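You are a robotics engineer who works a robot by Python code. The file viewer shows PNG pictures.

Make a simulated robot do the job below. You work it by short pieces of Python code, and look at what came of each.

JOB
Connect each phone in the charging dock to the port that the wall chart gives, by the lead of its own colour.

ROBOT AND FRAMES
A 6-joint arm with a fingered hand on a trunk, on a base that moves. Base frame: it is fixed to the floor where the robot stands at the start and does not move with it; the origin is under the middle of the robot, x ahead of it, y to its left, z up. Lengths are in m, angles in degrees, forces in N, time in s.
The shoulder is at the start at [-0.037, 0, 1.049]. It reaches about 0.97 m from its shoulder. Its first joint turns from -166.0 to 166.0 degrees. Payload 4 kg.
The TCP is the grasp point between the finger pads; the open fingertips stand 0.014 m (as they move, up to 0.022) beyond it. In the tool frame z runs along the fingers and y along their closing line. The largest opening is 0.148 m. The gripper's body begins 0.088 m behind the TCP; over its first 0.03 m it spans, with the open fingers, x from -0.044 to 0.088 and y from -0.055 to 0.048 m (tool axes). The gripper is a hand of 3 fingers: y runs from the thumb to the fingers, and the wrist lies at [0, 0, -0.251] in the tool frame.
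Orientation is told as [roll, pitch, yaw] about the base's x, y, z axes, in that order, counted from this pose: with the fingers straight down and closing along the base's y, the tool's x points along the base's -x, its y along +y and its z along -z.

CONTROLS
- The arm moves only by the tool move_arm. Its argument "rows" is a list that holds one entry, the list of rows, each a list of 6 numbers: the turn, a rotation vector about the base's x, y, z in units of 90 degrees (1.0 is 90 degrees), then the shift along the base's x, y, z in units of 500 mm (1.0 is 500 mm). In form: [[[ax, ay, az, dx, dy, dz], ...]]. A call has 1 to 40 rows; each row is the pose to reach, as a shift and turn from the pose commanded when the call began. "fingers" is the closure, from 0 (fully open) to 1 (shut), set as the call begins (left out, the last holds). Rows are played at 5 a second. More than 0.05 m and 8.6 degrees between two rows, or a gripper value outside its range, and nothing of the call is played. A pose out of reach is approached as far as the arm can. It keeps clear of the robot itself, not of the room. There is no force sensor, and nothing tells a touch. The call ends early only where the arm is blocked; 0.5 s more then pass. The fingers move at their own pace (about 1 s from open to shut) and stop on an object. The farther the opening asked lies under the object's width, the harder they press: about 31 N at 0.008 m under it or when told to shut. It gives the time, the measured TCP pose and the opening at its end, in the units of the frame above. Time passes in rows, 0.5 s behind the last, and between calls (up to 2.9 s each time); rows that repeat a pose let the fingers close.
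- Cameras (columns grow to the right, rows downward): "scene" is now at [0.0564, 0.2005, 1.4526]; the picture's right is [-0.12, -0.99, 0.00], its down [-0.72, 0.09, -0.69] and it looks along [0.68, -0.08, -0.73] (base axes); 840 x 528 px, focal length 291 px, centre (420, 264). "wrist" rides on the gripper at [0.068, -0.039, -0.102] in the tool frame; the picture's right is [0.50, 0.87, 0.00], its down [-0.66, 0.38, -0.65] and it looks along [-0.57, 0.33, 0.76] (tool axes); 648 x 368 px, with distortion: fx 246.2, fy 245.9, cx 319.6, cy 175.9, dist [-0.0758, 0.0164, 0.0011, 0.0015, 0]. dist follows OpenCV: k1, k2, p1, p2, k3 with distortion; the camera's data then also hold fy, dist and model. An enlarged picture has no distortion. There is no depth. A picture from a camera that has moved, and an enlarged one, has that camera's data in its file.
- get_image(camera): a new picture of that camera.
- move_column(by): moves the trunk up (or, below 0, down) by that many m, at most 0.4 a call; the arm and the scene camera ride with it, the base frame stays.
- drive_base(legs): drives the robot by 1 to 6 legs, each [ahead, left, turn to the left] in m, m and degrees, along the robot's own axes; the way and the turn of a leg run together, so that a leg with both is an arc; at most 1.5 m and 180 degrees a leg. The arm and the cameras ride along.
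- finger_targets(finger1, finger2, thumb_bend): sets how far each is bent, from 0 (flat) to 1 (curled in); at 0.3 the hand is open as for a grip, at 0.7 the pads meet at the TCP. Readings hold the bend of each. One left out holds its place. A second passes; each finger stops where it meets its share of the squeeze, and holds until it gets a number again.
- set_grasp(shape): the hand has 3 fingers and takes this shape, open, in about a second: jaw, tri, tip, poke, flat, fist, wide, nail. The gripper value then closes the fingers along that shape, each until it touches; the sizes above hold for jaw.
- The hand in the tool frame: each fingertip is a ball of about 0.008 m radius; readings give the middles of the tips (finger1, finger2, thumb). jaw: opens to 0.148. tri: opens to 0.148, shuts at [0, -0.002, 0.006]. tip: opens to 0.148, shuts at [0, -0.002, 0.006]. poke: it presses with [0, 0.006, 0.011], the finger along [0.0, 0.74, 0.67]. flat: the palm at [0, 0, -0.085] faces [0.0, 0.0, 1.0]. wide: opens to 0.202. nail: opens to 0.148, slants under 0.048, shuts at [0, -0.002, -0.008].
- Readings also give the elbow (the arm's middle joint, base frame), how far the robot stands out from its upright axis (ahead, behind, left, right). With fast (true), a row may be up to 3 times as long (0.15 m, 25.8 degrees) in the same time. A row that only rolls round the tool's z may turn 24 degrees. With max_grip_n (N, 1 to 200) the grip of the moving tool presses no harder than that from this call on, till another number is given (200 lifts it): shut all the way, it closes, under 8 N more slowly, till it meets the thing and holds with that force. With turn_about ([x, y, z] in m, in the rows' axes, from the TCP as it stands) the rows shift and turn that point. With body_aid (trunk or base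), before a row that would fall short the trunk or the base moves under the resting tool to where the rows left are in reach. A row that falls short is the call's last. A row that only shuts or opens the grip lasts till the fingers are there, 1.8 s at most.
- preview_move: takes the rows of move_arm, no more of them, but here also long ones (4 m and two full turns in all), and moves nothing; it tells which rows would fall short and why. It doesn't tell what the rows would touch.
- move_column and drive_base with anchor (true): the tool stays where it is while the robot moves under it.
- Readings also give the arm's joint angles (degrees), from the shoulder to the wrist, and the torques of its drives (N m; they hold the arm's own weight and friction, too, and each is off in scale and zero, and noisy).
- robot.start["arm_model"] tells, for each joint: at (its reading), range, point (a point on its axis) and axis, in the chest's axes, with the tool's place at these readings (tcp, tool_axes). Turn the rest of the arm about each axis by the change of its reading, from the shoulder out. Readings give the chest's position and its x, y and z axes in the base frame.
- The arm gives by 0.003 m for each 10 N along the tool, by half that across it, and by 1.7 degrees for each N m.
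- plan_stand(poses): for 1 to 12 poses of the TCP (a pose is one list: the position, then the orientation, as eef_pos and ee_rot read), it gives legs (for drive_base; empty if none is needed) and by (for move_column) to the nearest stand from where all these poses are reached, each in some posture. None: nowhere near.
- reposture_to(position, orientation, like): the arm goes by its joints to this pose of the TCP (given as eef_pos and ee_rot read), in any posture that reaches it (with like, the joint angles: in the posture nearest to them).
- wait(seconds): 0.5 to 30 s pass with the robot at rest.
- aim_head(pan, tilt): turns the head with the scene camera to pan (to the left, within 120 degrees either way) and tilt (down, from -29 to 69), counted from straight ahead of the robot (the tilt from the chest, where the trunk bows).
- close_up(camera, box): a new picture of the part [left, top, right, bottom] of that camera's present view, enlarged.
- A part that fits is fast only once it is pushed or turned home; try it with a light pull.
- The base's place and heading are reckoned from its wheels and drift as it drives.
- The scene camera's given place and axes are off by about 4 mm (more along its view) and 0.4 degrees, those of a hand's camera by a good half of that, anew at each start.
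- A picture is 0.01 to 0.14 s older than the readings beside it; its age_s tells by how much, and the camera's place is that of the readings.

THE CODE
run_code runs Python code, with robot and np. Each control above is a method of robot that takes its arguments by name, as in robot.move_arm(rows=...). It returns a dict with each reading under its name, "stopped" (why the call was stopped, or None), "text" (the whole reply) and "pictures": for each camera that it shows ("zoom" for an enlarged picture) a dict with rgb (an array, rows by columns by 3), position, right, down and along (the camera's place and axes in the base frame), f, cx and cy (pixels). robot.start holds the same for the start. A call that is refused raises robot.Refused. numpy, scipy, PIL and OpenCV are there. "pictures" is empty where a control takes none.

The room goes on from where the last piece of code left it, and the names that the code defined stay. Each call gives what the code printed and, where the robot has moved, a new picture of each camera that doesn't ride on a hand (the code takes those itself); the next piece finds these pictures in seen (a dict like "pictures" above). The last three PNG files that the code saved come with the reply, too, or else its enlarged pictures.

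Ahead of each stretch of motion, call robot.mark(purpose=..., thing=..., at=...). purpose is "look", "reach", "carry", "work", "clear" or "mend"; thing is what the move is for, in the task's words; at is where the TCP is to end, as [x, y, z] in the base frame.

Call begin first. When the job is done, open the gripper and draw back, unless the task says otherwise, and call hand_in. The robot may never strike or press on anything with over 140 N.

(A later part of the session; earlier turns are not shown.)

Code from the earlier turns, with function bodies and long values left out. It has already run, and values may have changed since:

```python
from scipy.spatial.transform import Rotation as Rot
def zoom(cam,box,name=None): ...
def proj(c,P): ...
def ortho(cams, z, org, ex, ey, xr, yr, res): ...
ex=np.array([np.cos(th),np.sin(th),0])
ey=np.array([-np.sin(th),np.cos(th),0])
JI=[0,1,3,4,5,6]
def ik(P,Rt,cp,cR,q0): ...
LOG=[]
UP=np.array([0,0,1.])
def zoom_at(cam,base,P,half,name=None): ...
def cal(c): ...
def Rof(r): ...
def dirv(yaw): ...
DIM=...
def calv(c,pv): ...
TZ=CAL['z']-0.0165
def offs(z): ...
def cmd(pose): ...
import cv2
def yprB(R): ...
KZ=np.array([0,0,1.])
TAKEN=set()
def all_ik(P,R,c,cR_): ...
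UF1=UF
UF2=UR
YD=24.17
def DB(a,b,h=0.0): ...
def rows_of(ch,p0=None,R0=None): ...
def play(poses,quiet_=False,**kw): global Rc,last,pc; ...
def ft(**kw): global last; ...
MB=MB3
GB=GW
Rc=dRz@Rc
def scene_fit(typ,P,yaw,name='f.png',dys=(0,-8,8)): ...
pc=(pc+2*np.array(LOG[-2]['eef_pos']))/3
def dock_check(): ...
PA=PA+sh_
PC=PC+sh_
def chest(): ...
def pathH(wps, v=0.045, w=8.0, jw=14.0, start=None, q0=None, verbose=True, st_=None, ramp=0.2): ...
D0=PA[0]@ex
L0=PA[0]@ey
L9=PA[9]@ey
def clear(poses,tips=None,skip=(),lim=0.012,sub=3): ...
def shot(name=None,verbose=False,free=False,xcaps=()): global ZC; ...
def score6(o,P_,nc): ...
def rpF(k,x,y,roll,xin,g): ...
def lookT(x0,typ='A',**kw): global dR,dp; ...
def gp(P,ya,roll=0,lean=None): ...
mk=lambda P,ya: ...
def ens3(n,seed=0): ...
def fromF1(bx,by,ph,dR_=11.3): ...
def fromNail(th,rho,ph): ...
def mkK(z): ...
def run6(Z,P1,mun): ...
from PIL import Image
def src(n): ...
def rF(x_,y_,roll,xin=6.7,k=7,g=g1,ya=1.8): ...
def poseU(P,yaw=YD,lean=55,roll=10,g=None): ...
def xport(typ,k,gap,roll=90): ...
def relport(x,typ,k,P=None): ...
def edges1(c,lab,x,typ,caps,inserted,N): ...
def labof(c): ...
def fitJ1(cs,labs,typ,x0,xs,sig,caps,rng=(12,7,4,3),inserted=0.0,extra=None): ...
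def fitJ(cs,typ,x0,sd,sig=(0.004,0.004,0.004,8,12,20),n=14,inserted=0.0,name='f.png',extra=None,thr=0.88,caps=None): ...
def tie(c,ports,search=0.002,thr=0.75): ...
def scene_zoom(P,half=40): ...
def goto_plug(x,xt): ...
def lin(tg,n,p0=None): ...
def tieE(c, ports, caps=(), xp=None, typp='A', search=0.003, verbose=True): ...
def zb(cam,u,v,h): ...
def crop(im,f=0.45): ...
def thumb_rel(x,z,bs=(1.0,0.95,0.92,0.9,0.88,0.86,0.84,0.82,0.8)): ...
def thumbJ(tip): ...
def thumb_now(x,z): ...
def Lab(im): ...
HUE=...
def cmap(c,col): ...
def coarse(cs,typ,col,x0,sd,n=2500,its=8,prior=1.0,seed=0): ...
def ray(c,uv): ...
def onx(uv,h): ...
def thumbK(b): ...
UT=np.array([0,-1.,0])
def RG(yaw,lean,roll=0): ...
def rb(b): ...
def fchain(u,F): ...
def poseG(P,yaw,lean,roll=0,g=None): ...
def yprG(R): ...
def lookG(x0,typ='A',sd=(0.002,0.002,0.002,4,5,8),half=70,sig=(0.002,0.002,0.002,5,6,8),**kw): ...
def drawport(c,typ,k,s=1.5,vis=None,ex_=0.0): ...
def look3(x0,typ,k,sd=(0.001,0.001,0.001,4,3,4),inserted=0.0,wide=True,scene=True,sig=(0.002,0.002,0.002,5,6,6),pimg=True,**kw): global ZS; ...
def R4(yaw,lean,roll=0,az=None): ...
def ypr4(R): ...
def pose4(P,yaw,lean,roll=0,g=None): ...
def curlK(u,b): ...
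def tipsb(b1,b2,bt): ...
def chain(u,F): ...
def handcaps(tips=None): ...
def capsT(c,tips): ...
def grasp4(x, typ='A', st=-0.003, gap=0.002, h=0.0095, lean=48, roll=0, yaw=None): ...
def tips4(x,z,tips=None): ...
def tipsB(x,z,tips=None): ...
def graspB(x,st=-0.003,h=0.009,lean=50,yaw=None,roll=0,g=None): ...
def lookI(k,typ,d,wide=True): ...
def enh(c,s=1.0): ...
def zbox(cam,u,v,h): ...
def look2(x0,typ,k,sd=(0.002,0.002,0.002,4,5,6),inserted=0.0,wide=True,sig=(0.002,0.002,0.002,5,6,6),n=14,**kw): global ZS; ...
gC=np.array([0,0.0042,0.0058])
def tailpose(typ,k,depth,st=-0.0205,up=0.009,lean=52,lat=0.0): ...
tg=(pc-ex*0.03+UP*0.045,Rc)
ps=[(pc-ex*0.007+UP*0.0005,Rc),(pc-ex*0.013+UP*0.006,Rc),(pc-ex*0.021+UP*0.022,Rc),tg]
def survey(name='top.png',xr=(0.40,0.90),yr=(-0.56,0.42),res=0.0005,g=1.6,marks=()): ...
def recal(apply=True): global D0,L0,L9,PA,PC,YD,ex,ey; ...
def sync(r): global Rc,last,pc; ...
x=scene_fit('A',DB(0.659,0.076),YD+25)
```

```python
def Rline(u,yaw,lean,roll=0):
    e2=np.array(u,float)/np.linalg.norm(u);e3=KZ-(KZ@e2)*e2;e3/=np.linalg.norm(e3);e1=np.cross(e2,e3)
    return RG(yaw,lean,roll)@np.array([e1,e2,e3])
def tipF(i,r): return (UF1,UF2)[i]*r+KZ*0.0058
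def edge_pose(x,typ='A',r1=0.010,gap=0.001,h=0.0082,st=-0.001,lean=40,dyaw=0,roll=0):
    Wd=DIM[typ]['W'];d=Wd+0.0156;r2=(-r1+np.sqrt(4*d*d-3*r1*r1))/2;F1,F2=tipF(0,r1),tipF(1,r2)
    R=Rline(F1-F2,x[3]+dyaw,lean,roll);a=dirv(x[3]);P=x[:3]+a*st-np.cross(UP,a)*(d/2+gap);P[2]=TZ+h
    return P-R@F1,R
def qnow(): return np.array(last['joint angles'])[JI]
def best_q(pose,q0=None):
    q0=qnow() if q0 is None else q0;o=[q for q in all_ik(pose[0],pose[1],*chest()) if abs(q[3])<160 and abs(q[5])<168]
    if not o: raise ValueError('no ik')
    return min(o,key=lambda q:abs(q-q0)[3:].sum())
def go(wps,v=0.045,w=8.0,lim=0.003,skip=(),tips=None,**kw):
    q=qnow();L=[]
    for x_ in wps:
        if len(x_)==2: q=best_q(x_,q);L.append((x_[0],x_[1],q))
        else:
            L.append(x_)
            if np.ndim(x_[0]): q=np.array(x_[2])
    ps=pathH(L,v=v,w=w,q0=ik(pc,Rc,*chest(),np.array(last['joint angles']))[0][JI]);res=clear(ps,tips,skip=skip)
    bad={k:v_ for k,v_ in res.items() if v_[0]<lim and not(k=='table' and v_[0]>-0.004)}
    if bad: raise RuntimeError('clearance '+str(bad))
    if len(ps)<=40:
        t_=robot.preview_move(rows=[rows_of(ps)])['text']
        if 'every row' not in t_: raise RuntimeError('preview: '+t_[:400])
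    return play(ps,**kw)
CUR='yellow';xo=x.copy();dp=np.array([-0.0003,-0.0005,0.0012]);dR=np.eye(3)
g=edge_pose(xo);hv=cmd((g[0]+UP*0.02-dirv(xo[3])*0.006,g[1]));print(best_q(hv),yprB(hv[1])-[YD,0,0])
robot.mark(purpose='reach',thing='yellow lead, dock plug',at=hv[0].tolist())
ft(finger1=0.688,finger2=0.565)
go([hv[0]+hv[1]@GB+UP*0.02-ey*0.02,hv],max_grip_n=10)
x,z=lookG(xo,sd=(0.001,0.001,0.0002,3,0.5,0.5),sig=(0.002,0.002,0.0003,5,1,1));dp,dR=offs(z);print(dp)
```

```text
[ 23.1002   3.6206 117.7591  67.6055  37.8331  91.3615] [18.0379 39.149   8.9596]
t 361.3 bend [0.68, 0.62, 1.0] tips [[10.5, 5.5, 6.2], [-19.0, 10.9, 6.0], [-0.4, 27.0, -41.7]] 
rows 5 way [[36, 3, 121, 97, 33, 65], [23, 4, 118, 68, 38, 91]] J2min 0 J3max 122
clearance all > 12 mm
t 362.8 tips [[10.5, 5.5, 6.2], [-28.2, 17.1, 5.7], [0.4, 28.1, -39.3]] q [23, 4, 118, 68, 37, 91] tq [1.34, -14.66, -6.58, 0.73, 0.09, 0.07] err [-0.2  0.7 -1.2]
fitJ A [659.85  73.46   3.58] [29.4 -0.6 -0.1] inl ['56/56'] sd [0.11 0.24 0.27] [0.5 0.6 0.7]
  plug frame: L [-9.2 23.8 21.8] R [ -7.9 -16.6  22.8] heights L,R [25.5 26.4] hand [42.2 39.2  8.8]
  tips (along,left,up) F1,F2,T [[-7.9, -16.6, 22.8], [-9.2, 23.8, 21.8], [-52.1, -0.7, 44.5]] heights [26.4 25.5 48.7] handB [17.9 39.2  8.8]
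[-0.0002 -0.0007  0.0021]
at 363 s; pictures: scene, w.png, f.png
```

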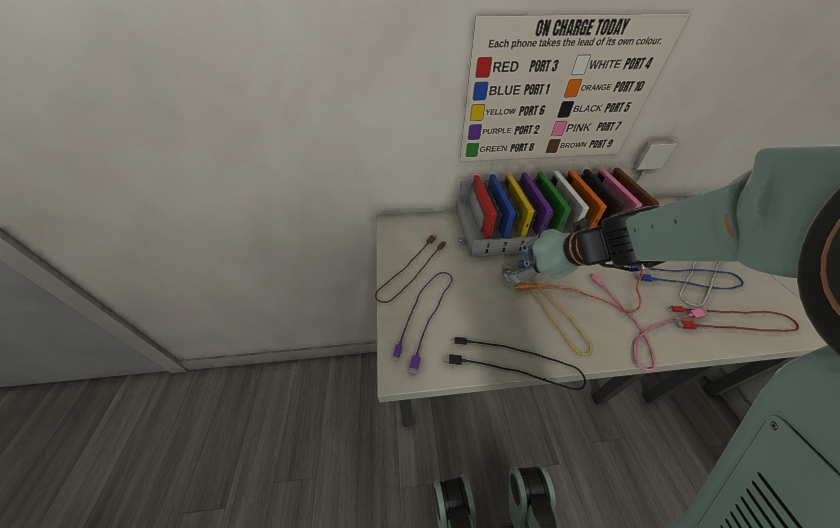

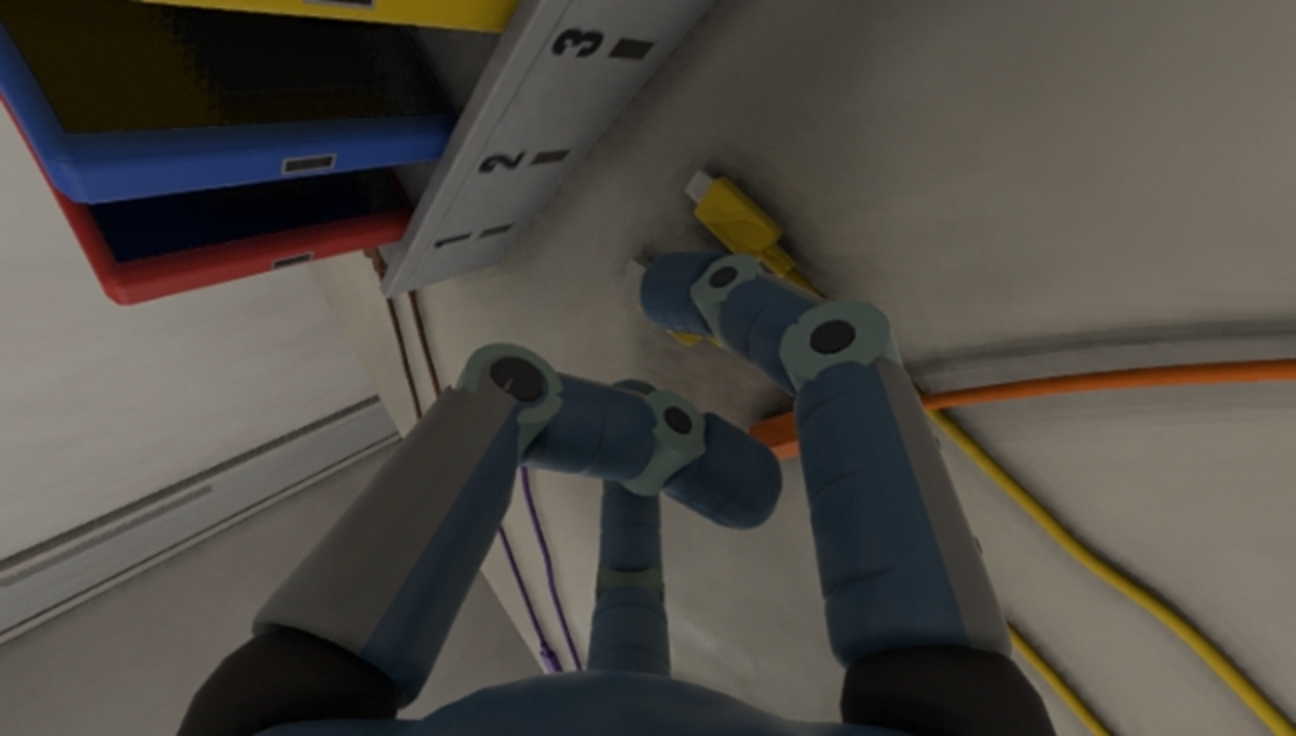

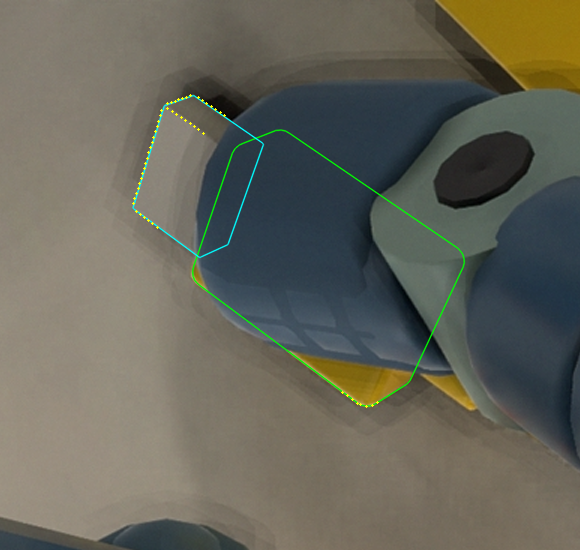

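```python
xo=x.copy();xo[4:]=0
g=cmd(edge_pose(xo,r1=0.0113,gap=0.0008,h=0.0082));via=(g[0]+UP*0.009,g[1])
robot.mark(purpose='reach',thing='yellow lead, dock plug',at=g[0].tolist())
play(lin(via,2)+lin(g,3,via))
x,z=lookG(xo,sd=(0.001,0.001,0.0002,3,0.5,0.5),sig=(0.002,0.002,0.0003,5,1,1))
ft(finger2=0.618)
x,z=lookG(x,sd=(0.001,0.001,0.0003,3,1,3),sig=(0.002,0.002,0.0005,5,2,4))
```

```text
t 364.3 tips [[9.3, 4.4, 4.8], [-28.9, 15.4, 6.3], [0.4, 28.1, -39.3]] q [22, 6, 118, 70, 37, 86] tq [1.27, -12.35, -4.46, 0.0, -0.07, 0.18] err [0.  0.6 1.8]
no ports in view
fitJ A [660.79  73.21   3.55] [29.3 -0.5  0.6] inl ['133/134'] sd [0.09 0.16 0.2 ] [0.4 0.4 0.5]
  plug frame: L [-2.6 22.9  5.8] R [ -1.3 -16.7   9.2] heights L,R [ 9.6 12.6] hand [44.7 39.4  7.6]
  tips (along,left,up) F1,F2,T [[-1.3, -16.8, 9.0], [-2.6, 22.9, 6.0], [-46.2, -3.3, 28.7]] heights [12.6  9.6 32.6] handB [20.3 39.4  7.6]
t 368.6 bend [0.69, 0.59, 1.0] tips [[8.9, 5.6, 5.5], [-24.7, 13.0, 7.5], [0.5, 27.4, -37.9]] 
fitJ A [660.04  73.51   3.38] [29.7 -0.8  0.8] inl ['133/134'] sd [0.11 0.2  0.24] [0.4 0.5 0.5]
  plug frame: L [-0.7 18.6  5.6] R [ -1.9 -15.7   7.7] heights L,R [ 9.2 10.9] hand [44.7 39.4  7.7]
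  tips (along,left,up) F1,F2,T [[-1.9, -15.9, 7.5], [-0.7, 18.6, 5.8], [-45.1, -3.1, 27.5]] heights [10.9  9.2 31.5] handB [20.4 39.4  7.7]
at 369 s; pictures: scene, w.png, f.png
```

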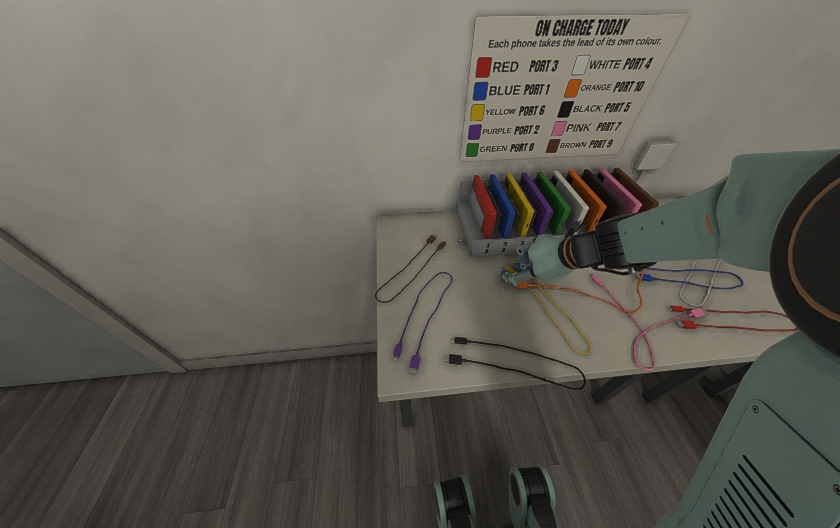

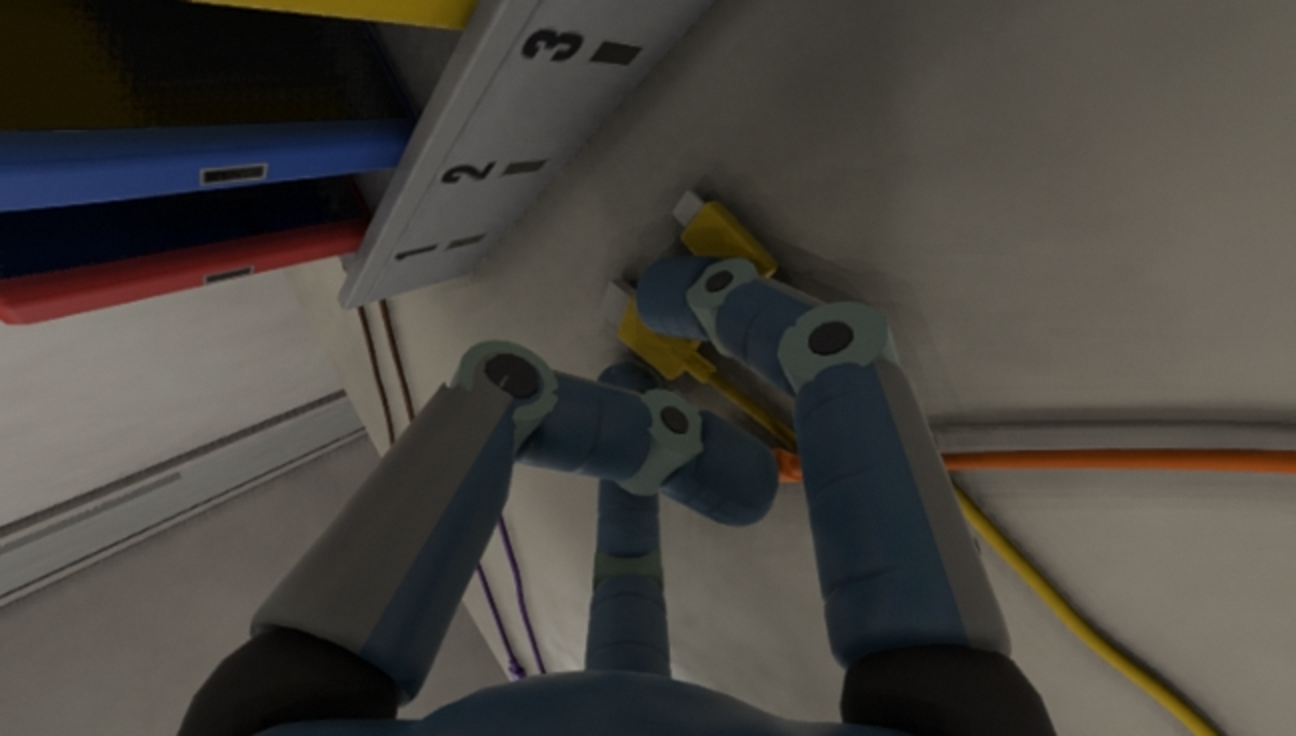

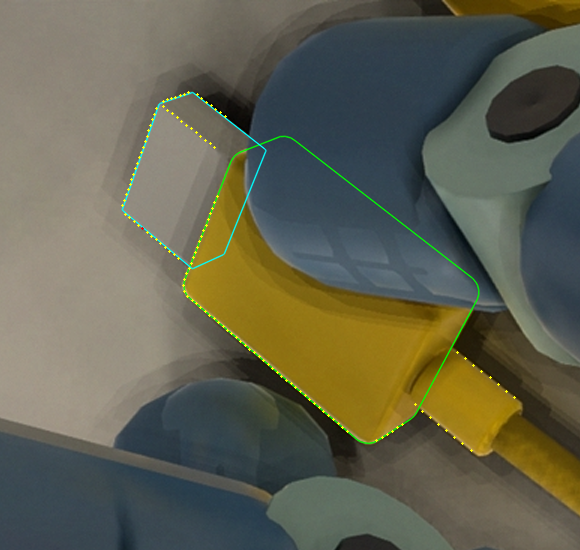

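```python
im=survey()
x,z=lookG(x)
print(x, last['bend'], last['fingertips'], last['joint angles'])
```

```text
fitJ A [660.04  73.56   3.33] [29.6 -0.8  0.9] inl ['131/134'] sd [0.12 0.23 0.27] [0.4 0.5 0.5]
  plug frame: L [-0.7 18.6  5.6] R [ -1.9 -15.8   7.8] heights L,R [ 9.2 10.9] hand [44.7 39.4  7.7]
  tips (along,left,up) F1,F2,T [[-1.9, -15.9, 7.5], [-0.7, 18.5, 5.9], [-45.1, -3.1, 27.6]] heights [10.9  9.2 31.5] handB [20.4 39.4  7.7]
[ 0.5711  0.3389  0.8025 53.9741 -0.8052  0.8904] [0.69, 0.59, 1.0] [[0.0089, 0.0056, 0.0055], [-0.0247, 0.013, 0.0075], [0.0005, 0.0274, -0.0379]] [22.3, 6.1, 0.0, 117.6, 70.4, 36.8, 85.8]
at 369 s; pictures: top.png, w.png, f.png
```

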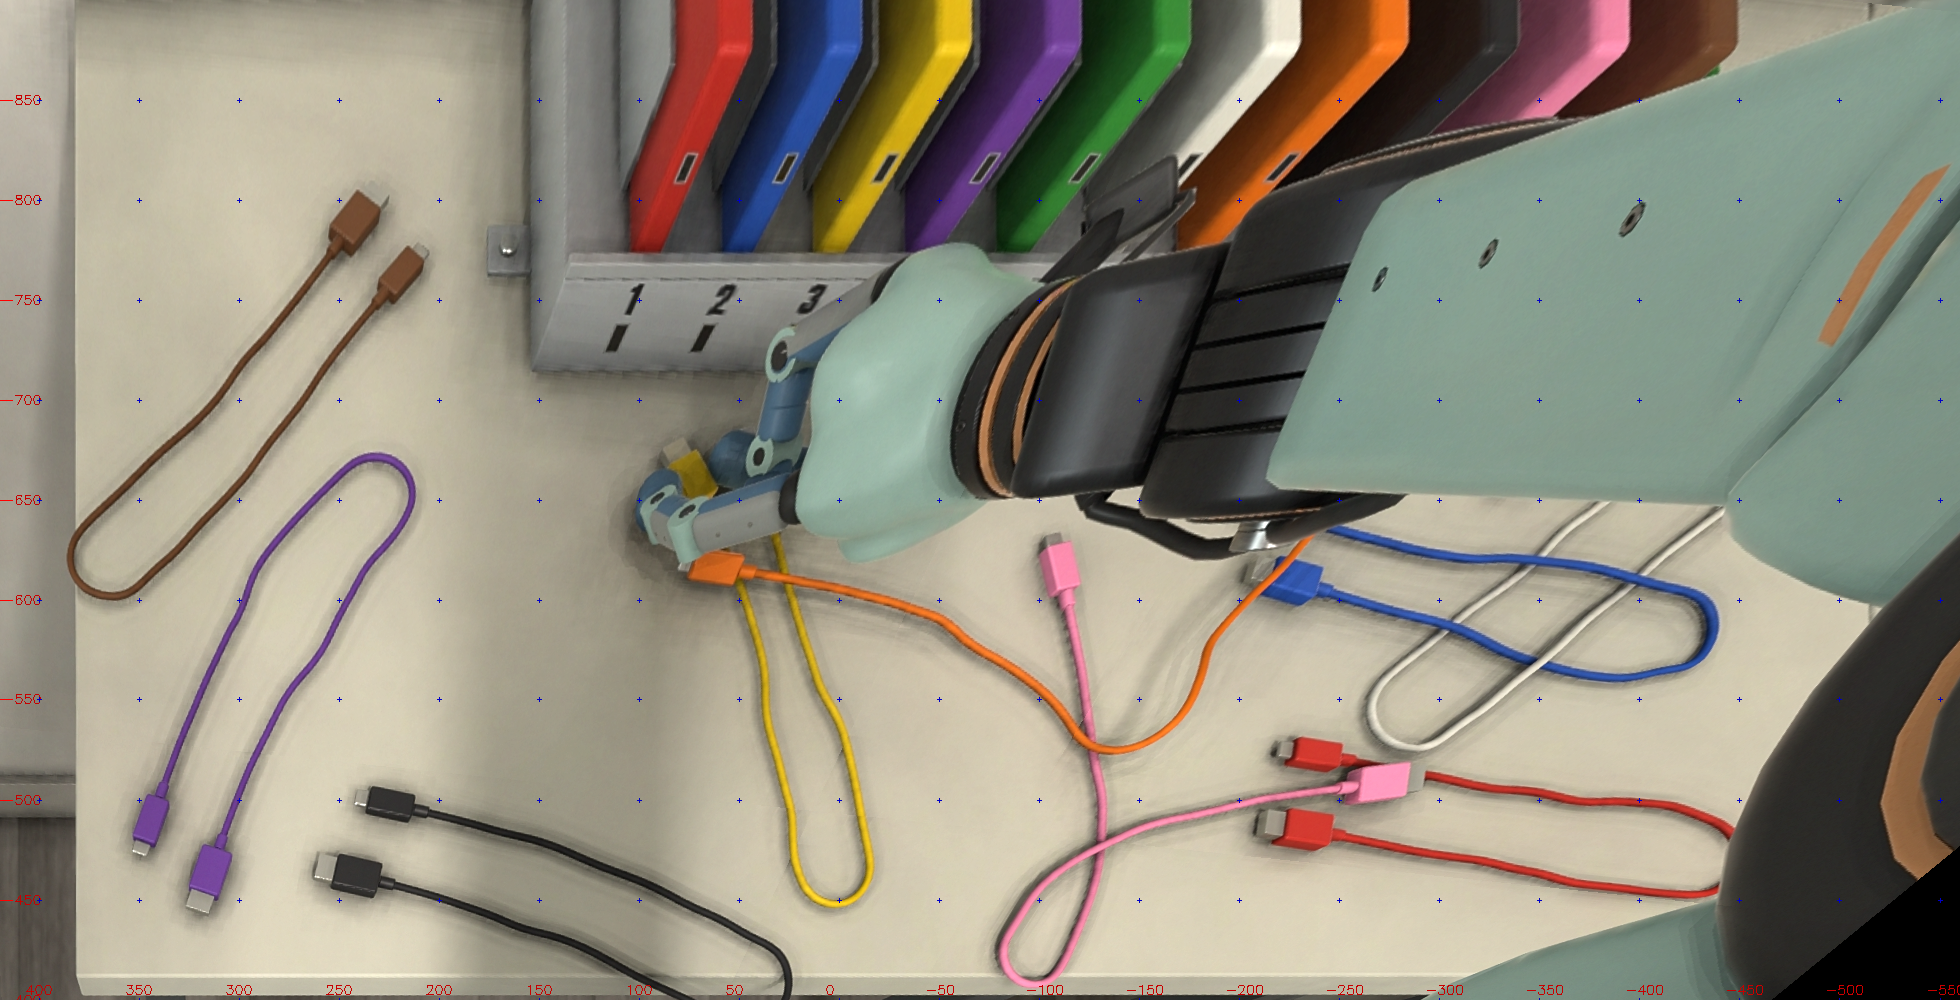

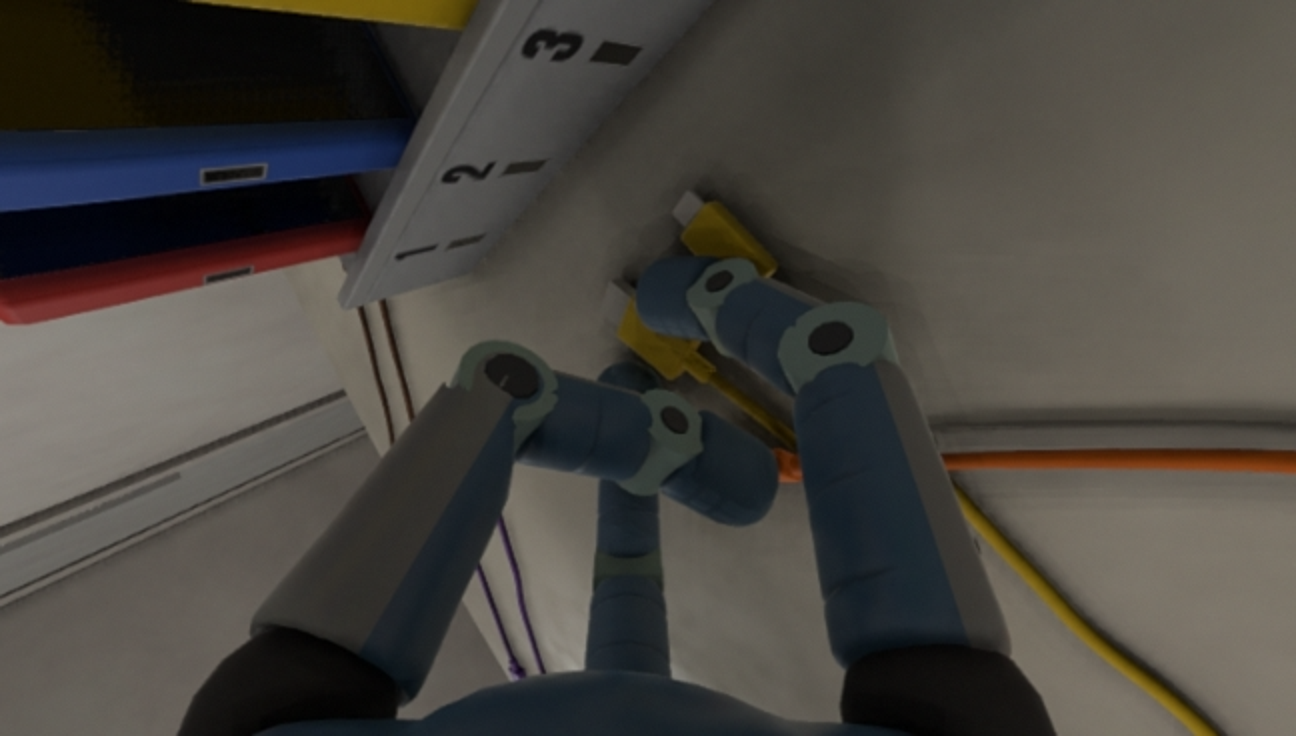

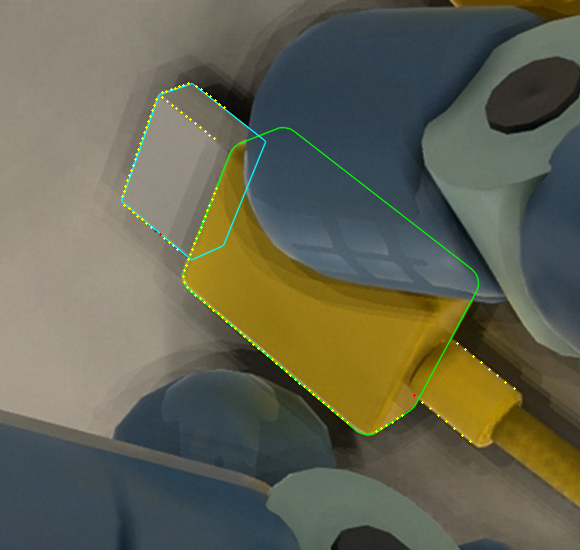

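```python
r=robot.get_image(camera='wrist');print({k:v for k,v in r.items() if k not in('pictures',)})
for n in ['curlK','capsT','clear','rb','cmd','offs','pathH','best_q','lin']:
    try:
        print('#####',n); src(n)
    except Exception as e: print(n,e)
print(UF1,UF2,UT,KZ,MB,gC,DIM,dp,dR)
print(LOG[-1]);print(LOG[-2]);print(LOG[-3])
```

```text
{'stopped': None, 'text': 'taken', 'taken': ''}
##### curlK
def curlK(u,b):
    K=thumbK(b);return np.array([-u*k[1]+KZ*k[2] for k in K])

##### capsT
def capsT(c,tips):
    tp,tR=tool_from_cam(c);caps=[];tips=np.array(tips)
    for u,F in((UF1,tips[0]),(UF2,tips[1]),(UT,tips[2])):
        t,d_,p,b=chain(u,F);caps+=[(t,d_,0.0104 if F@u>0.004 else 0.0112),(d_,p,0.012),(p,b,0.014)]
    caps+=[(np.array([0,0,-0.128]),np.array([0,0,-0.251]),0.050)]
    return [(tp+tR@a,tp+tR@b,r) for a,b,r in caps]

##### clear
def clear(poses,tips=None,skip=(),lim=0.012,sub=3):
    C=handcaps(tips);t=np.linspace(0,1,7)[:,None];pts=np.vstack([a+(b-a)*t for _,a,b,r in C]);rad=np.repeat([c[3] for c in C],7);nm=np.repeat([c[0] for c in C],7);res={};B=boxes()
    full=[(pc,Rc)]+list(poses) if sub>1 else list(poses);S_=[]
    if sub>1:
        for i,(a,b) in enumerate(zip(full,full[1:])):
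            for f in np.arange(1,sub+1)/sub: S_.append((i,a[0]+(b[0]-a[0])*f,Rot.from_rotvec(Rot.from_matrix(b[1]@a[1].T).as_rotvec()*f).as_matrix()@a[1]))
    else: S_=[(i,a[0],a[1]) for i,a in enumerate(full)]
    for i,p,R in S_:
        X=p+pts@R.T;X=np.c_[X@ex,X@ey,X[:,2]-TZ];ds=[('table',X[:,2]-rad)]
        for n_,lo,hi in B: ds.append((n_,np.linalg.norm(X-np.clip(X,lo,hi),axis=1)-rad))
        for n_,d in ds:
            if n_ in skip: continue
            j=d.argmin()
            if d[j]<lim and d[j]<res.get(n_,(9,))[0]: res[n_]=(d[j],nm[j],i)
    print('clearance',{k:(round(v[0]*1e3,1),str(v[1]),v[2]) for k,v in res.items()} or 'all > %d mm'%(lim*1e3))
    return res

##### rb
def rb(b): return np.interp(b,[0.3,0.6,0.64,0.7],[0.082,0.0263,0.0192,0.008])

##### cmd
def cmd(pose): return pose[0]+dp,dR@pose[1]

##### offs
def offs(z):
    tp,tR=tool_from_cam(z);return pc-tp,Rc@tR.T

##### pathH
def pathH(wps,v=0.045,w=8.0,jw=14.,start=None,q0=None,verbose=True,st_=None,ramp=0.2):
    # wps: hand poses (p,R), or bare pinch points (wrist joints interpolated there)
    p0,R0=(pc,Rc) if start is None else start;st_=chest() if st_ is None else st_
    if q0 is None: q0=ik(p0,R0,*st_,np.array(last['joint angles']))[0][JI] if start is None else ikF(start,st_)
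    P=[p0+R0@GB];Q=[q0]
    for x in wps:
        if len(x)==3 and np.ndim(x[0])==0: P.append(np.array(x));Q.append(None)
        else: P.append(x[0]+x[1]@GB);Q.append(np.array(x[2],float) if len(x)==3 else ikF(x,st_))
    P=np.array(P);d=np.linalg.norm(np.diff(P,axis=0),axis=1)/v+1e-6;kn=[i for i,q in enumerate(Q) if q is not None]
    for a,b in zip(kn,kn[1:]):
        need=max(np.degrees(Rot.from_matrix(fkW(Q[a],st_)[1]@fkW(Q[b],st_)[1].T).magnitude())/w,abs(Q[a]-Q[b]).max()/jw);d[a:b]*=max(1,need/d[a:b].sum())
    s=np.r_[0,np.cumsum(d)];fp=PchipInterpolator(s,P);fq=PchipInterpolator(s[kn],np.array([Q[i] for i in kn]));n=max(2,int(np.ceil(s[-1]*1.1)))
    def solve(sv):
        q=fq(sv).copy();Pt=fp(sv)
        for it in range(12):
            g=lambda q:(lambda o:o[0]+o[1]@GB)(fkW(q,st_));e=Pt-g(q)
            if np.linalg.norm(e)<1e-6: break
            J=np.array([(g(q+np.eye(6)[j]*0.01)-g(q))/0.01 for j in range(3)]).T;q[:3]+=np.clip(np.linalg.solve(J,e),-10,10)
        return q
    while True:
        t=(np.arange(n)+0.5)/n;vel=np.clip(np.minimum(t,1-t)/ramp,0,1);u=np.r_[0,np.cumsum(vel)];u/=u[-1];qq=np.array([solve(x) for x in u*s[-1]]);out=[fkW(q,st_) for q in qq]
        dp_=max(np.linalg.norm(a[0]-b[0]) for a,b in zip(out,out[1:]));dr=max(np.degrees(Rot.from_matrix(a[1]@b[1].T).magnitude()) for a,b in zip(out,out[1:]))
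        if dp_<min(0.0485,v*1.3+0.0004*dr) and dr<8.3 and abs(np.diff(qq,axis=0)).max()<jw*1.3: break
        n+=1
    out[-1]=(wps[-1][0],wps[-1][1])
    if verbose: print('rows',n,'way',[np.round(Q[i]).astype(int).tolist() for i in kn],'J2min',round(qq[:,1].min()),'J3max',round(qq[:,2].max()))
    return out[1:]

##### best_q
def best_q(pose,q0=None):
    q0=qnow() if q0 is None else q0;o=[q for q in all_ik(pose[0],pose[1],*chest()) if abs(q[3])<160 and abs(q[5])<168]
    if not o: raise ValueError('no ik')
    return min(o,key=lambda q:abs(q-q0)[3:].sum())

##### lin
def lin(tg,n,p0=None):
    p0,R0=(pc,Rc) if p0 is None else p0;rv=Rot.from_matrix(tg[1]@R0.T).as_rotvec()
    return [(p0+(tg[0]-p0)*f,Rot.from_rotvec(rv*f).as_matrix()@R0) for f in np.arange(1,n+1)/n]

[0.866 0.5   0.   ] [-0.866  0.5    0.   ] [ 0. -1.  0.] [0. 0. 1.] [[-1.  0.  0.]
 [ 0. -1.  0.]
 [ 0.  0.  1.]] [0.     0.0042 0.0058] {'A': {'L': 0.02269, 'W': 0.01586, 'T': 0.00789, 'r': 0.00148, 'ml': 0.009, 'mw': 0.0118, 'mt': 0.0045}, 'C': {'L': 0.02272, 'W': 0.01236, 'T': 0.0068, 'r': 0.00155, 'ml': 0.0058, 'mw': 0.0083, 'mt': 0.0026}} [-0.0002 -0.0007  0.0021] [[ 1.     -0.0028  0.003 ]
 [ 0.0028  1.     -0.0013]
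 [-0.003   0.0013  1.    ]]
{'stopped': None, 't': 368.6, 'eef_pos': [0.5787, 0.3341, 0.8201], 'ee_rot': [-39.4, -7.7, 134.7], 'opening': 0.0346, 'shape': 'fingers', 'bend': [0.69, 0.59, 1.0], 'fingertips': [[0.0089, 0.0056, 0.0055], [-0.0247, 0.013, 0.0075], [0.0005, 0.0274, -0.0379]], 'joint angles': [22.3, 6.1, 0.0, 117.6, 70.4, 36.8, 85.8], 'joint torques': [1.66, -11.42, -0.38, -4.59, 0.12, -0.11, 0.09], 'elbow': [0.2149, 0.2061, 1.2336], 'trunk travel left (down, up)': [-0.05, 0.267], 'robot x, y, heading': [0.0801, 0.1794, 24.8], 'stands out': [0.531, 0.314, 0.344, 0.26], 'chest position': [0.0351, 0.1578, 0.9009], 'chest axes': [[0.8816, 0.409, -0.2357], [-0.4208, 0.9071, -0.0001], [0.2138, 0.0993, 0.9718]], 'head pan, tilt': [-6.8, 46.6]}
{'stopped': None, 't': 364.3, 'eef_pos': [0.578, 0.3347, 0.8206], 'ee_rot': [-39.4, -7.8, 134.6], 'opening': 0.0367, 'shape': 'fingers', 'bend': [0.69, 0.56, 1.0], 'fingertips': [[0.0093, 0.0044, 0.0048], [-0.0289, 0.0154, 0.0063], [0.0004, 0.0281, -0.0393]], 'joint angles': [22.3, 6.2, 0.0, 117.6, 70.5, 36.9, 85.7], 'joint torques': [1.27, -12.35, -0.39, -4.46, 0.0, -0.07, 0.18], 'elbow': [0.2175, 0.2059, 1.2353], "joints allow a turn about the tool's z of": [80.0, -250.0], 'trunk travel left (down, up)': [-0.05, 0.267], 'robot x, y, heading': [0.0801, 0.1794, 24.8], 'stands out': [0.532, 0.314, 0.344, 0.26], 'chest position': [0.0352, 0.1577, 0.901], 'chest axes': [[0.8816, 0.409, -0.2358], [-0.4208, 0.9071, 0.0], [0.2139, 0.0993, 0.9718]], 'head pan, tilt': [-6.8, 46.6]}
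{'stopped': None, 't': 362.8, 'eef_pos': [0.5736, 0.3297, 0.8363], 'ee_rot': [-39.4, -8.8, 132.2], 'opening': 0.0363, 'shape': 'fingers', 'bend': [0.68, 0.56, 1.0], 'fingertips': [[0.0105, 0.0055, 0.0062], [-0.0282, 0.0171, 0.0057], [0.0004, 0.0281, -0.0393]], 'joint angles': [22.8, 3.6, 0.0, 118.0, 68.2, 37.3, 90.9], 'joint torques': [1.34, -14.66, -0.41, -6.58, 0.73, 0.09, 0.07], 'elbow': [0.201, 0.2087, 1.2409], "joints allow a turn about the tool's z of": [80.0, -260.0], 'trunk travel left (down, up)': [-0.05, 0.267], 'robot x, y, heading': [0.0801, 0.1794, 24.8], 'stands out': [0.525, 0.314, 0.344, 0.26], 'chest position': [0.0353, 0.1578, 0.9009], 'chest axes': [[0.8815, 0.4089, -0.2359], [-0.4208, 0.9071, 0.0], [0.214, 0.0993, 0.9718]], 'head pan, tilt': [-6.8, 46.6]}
at 369 s; pictures: none, as the robot has not moved
```

```python
lf=np.cross(UP,dirv(x[3]))
p0_=pc.copy()
robot.mark(purpose='carry',thing='yellow lead, dock plug',at=list(pc+lf*0.013))
r=play([(p0_+UP*0.0015+lf*0.003,Rc),(p0_+UP*0.0015+lf*0.009,Rc),(p0_+UP*0.0008+lf*0.013,Rc)])
x0=x.copy();x0[:3]+=lf*0.013
x,z=lookG(x0);print(last['bend'],last['eef_pos'],pc)
```

```text
t 369.8 tips [[12.7, 7.2, 6.7], [-22.8, 11.4, 7.6], [-0.3, 27.9, -39.0]] q [21, 5, 120, 72, 36, 85] tq [1.02, -13.02, -4.98, 0.15, 0.18, 0.1] err [ 0.3 -1.5  0.6]
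fitJ A [653.42  81.46   3.66] [42.5 -1.1  0.6] inl ['156/159'] sd [0.11 0.24 0.27] [0.3 0.4 0.5]
  plug frame: L [ 5.6 18.   5.8] R [ -5.4 -16.    4.5] heights L,R [9.6 8. ] hand [44.6 39.4  7.9]
  tips (along,left,up) F1,F2,T [[-5.4, -16.1, 4.3], [5.6, 17.9, 6.0], [-43.7, 10.0, 27.3]] heights [ 8.   9.6 31.8] handB [20.3 39.4  7.9]
[0.67, 0.6, 1.0] [0.5678, 0.3402, 0.8202] [0.5675 0.3417 0.8196]
at 370 s; pictures: scene, w.png, f.png
```

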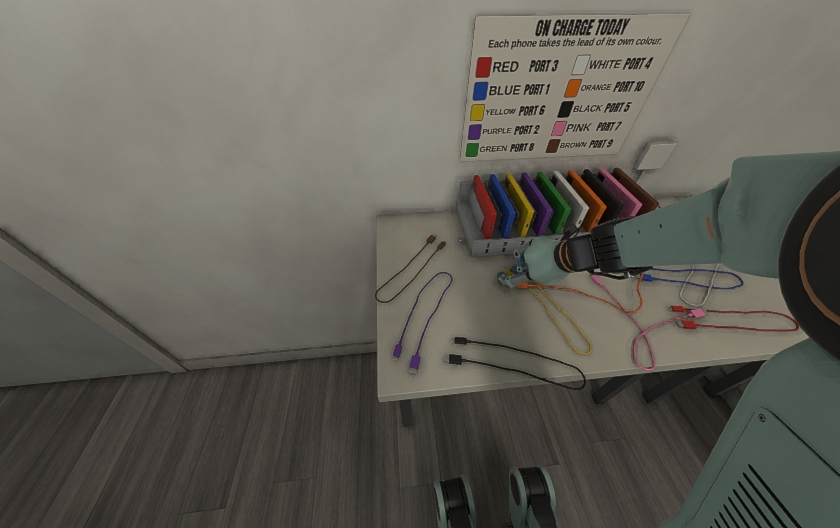

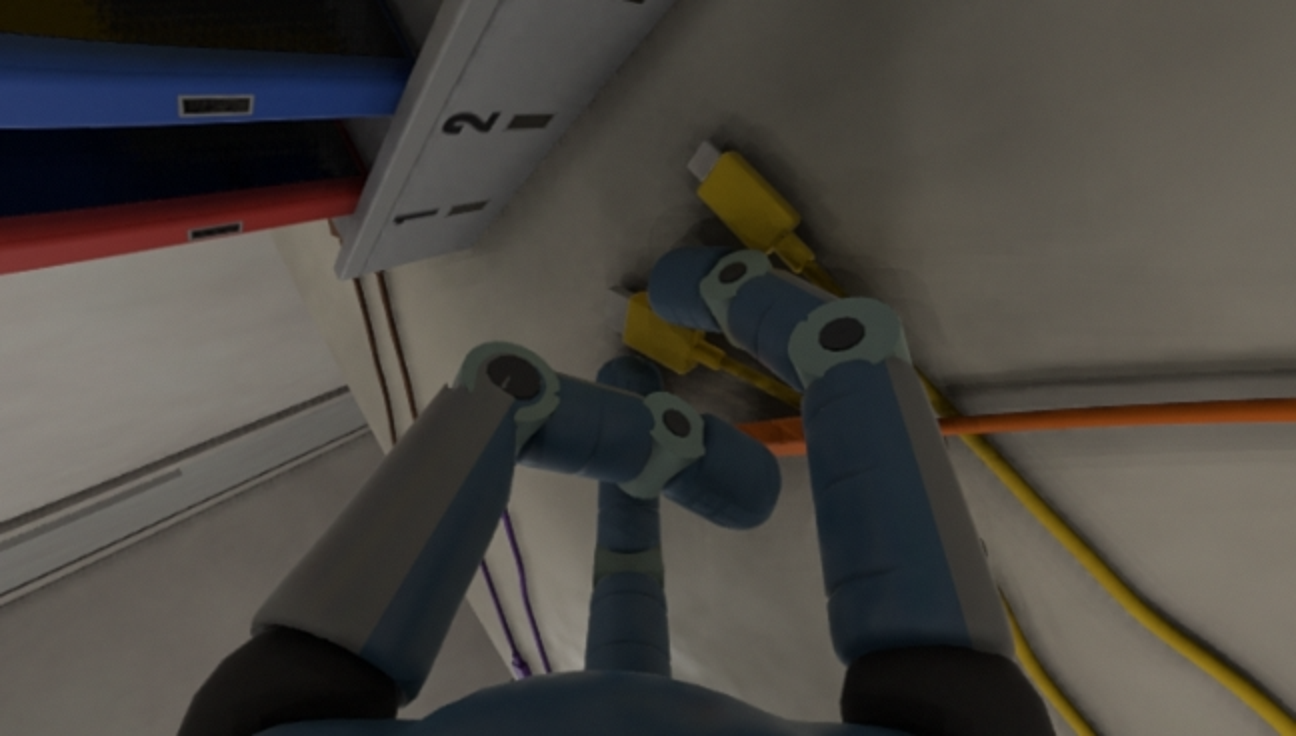

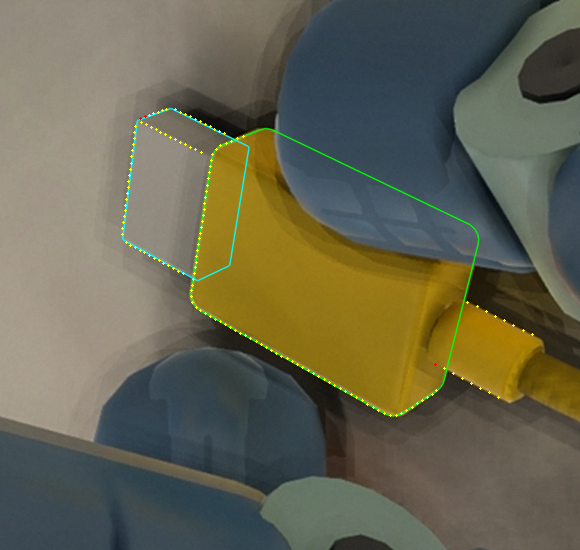

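```python
Rz=Rot.from_rotvec(UP*np.radians(10)).as_matrix();c=x[:3].copy()
tg=(c+Rz@(pc-c)+UP*0.0006,Rz@Rc)
robot.mark(purpose='reach',thing='yellow lead, dock plug',at=list(tg[0]))
r=play(lin(tg,3))
x,z=lookG(x);print(last['bend'],last['eef_pos'],pc)
```

```text
t 371.1 tips [[13.8, 9.0, 6.3], [-18.9, 9.9, 8.5], [0.1, 27.6, -38.3]] q [23, 8, 115, 66, 44, 82] tq [1.91, -13.9, -5.55, 0.39, 0.07, 0.1] err [-0.6 -0.3  0.5]
fitJ A [653.89  81.69   3.32] [41.5 -0.7  0.4] inl ['131/136'] sd [0.12 0.17 0.22] [0.3 0.4 0.6]
  plug frame: L [ 2.8 14.9  6.1] R [ -4.2 -17.    4.1] heights L,R [9.5 7.4] hand [54.7 39.3  7.7]
  tips (along,left,up) F1,F2,T [[-4.2, -17.1, 4.0], [2.8, 14.9, 6.2], [-44.3, 1.5, 27.9]] heights [ 7.4  9.5 31.8] handB [30.4 39.3  7.7]
[0.66, 0.62, 1.0] [0.5671, 0.3424, 0.8207] [0.5677 0.3427 0.8202]
at 371 s; pictures: scene, w.png, f.png
```

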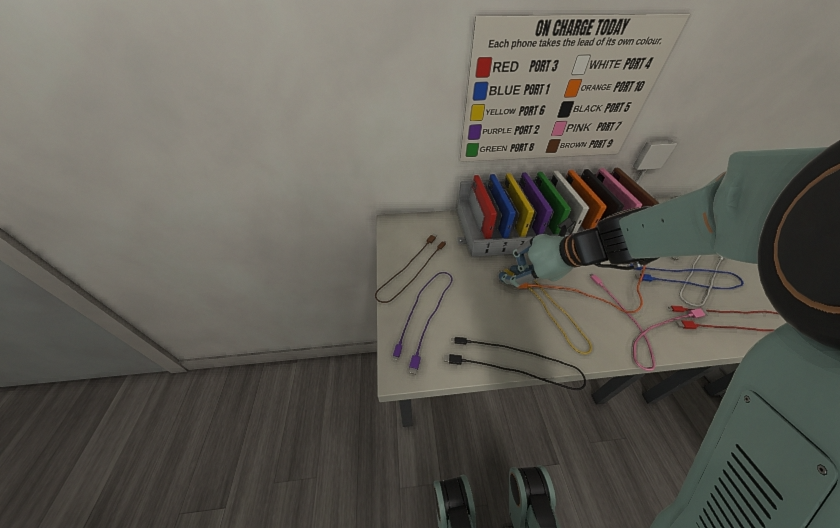

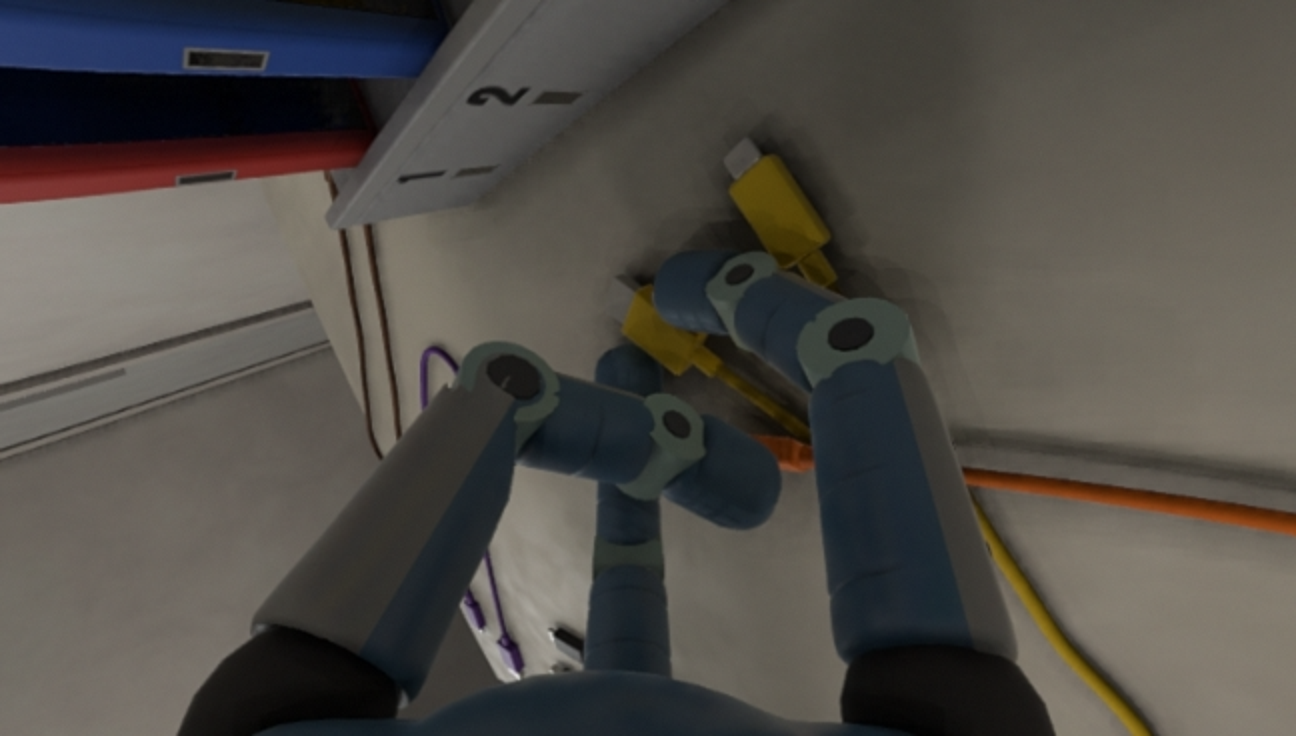

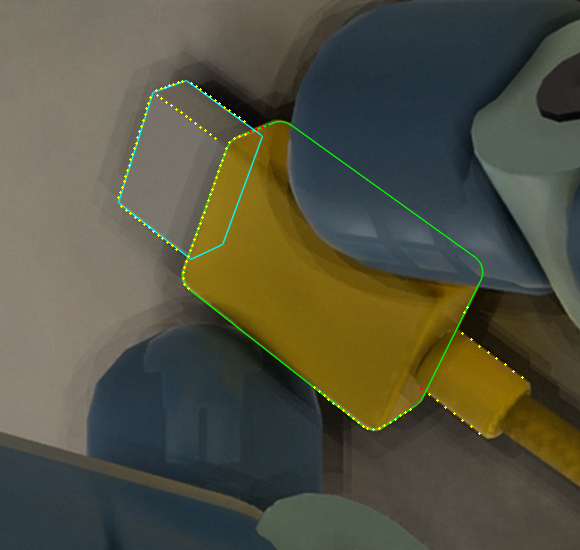

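```python
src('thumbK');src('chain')
for b in (0.7,0.71,0.72,0.73,0.745,0.76,0.78,0.8):
    K=curlK(UF1,b);print(b,np.round([[k@UF1*1e3,k[2]*1e3] for k in K],1).tolist())
for l in LOG[-8:]: print(l['t'],l['bend'],np.round(np.array(l['fingertips'])*1e3,1).tolist())
```

```text
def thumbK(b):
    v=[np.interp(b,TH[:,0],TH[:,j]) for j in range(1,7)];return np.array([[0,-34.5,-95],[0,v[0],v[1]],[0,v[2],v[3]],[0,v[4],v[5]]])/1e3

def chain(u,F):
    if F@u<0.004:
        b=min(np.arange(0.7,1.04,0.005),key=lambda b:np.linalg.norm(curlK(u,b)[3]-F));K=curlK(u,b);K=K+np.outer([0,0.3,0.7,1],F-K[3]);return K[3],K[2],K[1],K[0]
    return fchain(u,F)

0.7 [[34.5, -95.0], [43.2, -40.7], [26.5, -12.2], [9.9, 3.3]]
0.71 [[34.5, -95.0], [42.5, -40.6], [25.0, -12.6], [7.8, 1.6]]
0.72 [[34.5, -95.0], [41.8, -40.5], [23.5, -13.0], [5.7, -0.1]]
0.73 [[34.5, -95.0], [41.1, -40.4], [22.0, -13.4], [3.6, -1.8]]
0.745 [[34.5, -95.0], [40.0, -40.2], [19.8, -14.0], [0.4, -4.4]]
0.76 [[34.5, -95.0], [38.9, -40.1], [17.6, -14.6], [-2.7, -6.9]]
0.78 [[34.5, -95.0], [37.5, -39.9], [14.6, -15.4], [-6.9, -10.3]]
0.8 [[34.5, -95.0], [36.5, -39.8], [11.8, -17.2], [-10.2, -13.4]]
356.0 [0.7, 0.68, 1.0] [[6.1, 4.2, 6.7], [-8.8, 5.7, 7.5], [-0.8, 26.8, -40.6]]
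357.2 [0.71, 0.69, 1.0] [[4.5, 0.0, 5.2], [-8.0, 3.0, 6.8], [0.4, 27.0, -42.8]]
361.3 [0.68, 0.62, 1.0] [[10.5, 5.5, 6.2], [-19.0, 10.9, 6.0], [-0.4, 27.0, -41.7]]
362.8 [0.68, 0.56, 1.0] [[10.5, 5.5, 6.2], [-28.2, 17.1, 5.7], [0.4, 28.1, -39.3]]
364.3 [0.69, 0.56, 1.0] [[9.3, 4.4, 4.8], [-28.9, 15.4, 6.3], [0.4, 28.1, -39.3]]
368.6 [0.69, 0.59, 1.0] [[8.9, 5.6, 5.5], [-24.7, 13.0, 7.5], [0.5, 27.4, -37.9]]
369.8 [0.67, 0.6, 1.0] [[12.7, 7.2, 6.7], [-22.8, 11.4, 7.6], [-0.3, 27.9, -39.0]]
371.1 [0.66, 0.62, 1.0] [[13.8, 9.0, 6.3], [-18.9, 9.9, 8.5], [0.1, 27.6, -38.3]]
at 371 s; pictures: none, as the robot has not moved
```

```python
robot.mark(purpose='work',thing='yellow lead, dock plug',at=list(pc+UP*0.0007))
r=play([(pc+UP*0.0007,Rc)])
r=ft(finger1=0.745)
W,pv=shot(verbose=False);Image.fromarray(W['rgb']).resize((1296,736),Image.BICUBIC).save('w.png')
z=calv(zoom_at('wrist',calv(W,pv),x[:3],70),pv);Image.fromarray(z['rgb']).save('z.png')
```

```text
t 372.1 tips [[13.7, 9.0, 6.4], [-18.9, 9.9, 8.5], [0.1, 27.6, -38.3]] q [23, 8, 115, 66, 44, 82] tq [2.2, -14.61, -5.64, 0.24, 0.12, 0.14] err [-0.5 -0.   0.3]
t 373.6 bend [0.68, 0.62, 1.0] tips [[9.9, 7.7, 6.7], [-19.0, 9.4, 8.8], [0.1, 27.6, -38.3]]
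at 374 s; pictures: scene, w.png, z.png
```

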